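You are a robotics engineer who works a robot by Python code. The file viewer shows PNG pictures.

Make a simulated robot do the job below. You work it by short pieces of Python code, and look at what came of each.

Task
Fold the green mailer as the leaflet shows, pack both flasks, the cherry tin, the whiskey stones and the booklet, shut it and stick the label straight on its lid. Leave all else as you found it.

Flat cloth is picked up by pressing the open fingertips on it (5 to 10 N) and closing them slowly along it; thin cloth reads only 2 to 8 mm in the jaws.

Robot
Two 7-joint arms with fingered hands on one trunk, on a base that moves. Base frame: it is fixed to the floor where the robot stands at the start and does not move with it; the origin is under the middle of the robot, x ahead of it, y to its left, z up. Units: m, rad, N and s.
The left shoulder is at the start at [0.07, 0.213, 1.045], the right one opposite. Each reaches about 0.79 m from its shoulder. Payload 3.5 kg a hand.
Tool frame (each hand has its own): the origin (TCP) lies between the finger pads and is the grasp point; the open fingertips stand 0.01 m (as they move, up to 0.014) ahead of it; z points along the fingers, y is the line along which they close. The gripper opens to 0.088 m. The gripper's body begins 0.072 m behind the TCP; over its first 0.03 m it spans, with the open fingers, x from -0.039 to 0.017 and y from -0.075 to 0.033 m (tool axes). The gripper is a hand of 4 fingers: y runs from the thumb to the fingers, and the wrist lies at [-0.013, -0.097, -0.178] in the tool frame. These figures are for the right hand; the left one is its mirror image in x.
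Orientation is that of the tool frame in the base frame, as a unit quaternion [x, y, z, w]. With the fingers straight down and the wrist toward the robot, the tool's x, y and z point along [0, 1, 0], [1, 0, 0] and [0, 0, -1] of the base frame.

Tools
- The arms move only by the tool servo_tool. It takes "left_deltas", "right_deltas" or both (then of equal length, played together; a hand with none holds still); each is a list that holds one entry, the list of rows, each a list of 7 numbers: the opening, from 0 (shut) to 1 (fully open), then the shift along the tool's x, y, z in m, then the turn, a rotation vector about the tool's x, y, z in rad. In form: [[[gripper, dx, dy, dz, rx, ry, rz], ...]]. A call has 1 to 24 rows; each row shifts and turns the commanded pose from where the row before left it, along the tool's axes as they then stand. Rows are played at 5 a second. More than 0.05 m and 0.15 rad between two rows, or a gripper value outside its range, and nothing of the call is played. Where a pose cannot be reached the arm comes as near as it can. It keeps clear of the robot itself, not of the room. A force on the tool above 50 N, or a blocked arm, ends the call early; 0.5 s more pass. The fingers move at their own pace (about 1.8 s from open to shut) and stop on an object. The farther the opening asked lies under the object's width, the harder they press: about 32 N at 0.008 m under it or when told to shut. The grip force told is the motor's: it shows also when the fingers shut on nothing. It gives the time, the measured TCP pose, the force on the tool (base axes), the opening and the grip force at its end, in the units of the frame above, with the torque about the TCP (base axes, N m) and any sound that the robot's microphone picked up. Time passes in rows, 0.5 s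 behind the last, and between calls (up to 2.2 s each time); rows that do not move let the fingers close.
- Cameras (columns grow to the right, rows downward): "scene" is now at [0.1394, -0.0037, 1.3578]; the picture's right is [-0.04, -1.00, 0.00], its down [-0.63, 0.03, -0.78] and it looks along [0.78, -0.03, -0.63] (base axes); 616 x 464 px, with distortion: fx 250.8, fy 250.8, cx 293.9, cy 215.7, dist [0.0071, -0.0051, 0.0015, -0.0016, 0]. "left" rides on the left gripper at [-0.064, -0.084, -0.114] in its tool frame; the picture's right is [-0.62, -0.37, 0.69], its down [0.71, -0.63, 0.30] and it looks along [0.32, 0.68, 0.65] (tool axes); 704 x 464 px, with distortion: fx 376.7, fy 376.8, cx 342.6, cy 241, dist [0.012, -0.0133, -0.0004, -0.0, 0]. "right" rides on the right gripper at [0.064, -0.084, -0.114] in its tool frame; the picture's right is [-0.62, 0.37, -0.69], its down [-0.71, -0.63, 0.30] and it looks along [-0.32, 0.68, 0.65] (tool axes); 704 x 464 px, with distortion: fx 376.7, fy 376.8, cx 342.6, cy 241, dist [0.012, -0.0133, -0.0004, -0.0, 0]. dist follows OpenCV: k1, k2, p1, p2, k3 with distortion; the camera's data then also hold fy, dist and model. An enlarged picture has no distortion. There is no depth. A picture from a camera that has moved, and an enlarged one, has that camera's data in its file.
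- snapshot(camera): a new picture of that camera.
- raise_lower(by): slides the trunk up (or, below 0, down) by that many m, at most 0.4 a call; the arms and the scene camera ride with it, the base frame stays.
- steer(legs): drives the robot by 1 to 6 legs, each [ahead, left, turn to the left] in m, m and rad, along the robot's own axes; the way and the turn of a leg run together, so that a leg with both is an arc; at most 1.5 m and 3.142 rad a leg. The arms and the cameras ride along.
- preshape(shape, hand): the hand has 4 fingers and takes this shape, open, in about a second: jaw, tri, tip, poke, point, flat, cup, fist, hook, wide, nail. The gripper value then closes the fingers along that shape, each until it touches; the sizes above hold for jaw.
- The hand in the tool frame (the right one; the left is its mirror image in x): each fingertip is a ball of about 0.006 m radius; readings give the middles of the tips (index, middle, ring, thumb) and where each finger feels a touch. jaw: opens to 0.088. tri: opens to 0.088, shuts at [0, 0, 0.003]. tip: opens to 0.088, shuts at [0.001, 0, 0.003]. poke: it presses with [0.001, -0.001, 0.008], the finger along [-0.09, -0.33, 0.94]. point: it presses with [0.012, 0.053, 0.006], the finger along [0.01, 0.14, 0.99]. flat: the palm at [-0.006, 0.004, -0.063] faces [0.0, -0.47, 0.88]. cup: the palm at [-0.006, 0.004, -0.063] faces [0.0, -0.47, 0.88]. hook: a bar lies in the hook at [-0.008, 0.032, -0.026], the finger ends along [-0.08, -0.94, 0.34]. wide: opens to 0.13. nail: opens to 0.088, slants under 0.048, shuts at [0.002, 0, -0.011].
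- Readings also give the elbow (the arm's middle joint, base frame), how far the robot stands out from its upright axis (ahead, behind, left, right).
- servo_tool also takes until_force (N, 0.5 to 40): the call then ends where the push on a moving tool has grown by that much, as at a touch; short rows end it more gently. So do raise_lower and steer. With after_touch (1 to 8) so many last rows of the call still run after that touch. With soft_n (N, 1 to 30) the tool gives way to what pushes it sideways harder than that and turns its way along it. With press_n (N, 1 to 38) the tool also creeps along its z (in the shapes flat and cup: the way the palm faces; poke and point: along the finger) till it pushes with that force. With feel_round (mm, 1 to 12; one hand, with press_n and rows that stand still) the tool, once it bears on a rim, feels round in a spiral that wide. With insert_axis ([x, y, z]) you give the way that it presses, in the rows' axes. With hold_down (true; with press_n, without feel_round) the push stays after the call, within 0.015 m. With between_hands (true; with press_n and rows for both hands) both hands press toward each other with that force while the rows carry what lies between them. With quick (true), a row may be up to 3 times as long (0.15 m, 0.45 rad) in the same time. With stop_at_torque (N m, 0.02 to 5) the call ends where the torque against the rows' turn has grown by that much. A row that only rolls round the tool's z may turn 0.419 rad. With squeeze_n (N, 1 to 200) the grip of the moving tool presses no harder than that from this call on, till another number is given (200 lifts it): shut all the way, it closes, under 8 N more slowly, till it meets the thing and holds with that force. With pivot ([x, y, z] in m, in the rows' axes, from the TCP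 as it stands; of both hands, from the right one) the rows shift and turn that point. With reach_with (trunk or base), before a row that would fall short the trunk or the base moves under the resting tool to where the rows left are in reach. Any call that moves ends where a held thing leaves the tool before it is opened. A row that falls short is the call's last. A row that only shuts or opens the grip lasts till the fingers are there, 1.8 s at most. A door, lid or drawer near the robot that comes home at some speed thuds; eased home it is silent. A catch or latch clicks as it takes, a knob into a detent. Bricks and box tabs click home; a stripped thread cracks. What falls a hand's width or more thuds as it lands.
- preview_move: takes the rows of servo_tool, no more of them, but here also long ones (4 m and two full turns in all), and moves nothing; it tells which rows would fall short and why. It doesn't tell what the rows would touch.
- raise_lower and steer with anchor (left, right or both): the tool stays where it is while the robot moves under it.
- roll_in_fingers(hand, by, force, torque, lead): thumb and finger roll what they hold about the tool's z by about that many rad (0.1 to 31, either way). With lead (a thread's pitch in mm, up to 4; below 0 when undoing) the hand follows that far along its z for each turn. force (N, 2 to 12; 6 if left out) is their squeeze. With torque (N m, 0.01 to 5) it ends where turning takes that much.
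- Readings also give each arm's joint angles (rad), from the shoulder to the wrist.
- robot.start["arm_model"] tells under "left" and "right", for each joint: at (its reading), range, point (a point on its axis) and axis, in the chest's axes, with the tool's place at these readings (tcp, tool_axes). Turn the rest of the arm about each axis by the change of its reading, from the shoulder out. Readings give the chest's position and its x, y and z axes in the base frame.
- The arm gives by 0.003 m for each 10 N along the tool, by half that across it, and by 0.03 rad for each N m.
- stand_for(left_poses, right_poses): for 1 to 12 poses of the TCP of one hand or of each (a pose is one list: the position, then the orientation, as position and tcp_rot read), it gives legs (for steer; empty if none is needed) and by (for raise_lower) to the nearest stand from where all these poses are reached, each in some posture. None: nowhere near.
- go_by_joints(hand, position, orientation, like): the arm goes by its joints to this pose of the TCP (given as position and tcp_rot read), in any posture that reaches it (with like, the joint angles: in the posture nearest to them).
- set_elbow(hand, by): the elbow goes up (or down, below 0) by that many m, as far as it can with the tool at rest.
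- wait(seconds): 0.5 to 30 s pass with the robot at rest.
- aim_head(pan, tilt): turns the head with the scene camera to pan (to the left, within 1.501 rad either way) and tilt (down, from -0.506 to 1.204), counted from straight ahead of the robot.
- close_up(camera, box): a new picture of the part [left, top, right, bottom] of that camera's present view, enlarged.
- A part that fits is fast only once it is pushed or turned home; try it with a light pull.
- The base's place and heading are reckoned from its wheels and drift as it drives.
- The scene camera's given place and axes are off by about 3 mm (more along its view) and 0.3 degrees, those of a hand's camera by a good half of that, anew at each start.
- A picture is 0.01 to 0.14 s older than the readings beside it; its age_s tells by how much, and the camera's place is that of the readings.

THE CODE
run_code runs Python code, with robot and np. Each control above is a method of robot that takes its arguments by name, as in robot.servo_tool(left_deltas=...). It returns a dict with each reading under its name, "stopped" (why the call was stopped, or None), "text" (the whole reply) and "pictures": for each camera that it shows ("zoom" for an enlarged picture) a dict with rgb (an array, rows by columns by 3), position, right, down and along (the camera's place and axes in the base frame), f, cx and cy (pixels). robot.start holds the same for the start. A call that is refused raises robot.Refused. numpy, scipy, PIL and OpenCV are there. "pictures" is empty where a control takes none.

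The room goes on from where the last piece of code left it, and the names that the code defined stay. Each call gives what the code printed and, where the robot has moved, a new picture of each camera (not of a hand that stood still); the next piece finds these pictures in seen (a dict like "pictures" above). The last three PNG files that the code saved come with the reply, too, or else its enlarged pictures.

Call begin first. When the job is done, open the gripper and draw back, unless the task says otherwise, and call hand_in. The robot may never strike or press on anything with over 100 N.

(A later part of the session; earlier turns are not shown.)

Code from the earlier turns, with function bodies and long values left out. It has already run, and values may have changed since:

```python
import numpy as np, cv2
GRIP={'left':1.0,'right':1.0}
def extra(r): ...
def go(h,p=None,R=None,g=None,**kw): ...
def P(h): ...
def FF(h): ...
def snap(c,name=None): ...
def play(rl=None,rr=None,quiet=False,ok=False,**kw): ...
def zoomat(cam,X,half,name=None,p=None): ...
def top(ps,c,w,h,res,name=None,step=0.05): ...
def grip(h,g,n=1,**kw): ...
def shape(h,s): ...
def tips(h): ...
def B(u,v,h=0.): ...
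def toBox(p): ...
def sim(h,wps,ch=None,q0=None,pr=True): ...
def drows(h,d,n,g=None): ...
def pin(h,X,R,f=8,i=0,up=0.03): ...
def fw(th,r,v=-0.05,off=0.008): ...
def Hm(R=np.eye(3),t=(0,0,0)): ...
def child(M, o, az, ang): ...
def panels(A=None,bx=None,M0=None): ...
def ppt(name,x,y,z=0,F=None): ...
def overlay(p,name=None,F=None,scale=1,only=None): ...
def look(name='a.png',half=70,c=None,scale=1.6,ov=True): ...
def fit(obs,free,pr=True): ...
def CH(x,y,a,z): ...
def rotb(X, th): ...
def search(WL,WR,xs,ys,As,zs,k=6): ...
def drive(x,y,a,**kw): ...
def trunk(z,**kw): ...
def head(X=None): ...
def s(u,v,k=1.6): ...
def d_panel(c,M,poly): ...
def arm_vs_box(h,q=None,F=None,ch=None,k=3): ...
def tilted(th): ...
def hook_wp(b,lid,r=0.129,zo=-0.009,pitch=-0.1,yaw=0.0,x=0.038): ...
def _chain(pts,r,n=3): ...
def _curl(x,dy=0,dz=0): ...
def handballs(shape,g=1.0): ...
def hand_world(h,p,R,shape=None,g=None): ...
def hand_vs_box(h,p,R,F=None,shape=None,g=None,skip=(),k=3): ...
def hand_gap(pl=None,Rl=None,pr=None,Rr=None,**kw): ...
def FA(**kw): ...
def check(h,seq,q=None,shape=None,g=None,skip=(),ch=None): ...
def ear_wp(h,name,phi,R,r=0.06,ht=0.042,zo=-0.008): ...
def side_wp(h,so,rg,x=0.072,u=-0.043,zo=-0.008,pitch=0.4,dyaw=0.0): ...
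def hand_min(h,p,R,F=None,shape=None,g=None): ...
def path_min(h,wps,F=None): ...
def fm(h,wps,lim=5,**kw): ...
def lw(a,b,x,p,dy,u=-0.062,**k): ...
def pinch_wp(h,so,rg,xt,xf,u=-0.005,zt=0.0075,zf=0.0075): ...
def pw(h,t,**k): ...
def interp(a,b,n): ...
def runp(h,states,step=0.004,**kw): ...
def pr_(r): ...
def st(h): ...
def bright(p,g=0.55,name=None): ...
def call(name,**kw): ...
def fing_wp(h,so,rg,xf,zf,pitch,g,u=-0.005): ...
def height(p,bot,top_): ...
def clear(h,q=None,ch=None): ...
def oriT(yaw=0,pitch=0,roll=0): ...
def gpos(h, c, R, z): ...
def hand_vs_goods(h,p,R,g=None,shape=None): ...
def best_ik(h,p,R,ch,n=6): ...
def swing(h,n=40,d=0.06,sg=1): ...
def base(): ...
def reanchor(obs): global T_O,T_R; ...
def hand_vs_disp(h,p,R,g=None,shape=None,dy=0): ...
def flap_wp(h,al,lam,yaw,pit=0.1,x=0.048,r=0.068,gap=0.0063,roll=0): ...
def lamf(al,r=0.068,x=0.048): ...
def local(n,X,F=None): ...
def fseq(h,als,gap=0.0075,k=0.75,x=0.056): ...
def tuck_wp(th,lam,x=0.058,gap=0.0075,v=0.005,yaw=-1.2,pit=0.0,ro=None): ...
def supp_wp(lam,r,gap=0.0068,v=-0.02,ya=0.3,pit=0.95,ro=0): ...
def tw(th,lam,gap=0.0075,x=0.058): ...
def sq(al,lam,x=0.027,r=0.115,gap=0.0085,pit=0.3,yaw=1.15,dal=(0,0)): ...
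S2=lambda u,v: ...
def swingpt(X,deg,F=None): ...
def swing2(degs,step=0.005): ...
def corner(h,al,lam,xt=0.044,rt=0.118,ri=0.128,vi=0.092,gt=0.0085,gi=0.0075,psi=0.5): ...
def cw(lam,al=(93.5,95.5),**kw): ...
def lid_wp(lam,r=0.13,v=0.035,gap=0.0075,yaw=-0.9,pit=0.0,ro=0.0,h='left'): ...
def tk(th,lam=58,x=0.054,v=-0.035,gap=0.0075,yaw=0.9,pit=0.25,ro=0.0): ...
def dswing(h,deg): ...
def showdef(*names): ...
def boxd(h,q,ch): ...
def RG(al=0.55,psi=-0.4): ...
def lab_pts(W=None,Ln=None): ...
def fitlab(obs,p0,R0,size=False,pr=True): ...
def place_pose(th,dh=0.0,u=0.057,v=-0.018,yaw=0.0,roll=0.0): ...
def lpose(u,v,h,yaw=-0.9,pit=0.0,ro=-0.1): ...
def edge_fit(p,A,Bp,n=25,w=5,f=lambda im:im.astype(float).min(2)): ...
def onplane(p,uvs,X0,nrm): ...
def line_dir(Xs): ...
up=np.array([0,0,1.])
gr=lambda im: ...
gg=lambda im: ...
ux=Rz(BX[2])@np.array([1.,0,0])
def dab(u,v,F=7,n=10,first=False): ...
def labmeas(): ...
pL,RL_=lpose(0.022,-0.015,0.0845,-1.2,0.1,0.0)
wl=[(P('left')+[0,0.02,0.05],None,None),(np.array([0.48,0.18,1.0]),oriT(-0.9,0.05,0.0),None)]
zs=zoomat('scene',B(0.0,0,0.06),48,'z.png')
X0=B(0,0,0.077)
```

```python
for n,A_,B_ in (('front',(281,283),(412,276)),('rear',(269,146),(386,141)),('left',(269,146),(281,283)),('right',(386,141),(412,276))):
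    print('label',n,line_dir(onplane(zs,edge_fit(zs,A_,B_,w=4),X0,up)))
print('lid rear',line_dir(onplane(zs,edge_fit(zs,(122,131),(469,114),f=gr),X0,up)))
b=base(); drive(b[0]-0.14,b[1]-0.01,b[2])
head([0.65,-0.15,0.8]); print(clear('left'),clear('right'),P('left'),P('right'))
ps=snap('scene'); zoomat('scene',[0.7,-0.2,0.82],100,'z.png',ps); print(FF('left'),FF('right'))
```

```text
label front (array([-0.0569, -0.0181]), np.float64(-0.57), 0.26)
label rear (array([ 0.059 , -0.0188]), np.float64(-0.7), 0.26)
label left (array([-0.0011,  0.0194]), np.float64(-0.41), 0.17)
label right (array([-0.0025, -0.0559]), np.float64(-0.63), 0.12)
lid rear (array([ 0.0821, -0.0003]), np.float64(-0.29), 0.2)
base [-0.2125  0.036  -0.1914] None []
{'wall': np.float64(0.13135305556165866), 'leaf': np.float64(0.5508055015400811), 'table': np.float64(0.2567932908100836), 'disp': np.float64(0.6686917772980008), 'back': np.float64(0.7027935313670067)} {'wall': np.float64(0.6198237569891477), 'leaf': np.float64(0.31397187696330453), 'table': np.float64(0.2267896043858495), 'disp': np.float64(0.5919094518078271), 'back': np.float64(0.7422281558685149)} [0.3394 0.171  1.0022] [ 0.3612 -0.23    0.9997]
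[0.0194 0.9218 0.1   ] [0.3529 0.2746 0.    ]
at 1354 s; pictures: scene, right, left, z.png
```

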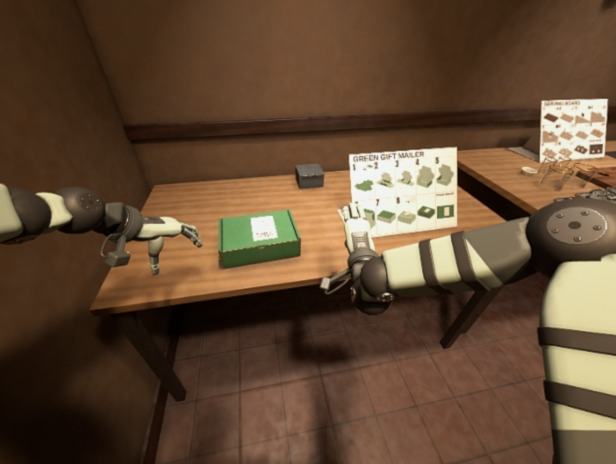

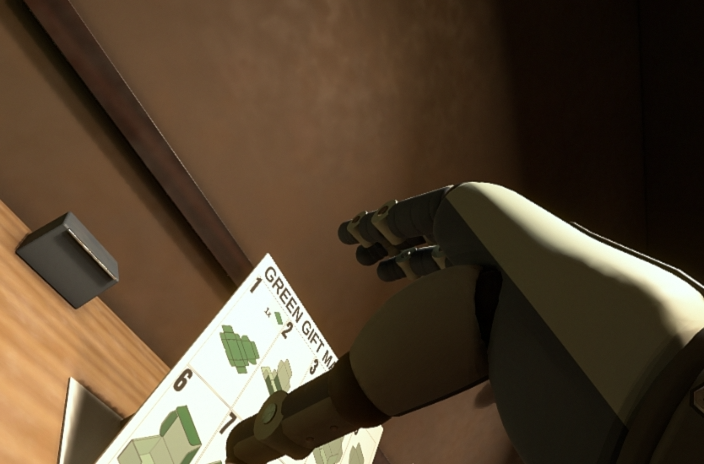

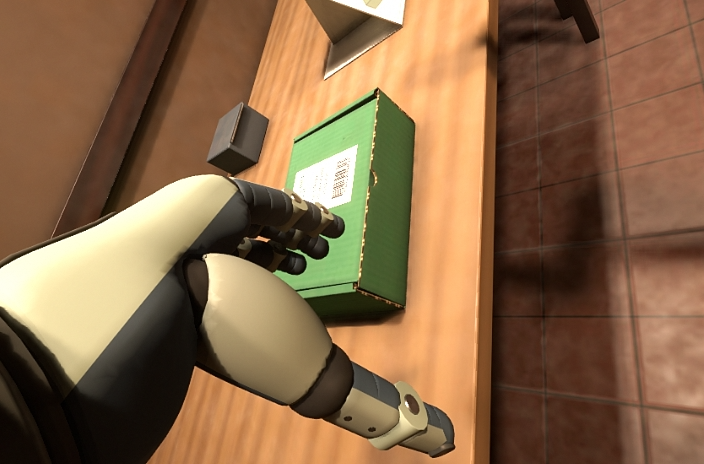

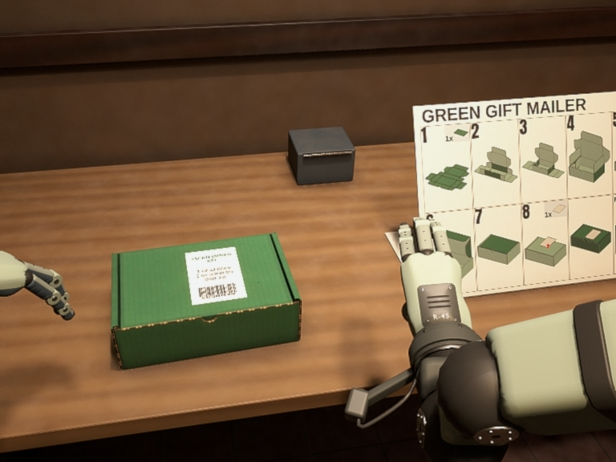

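Request:
hand_in()

```text
Handed in.
```

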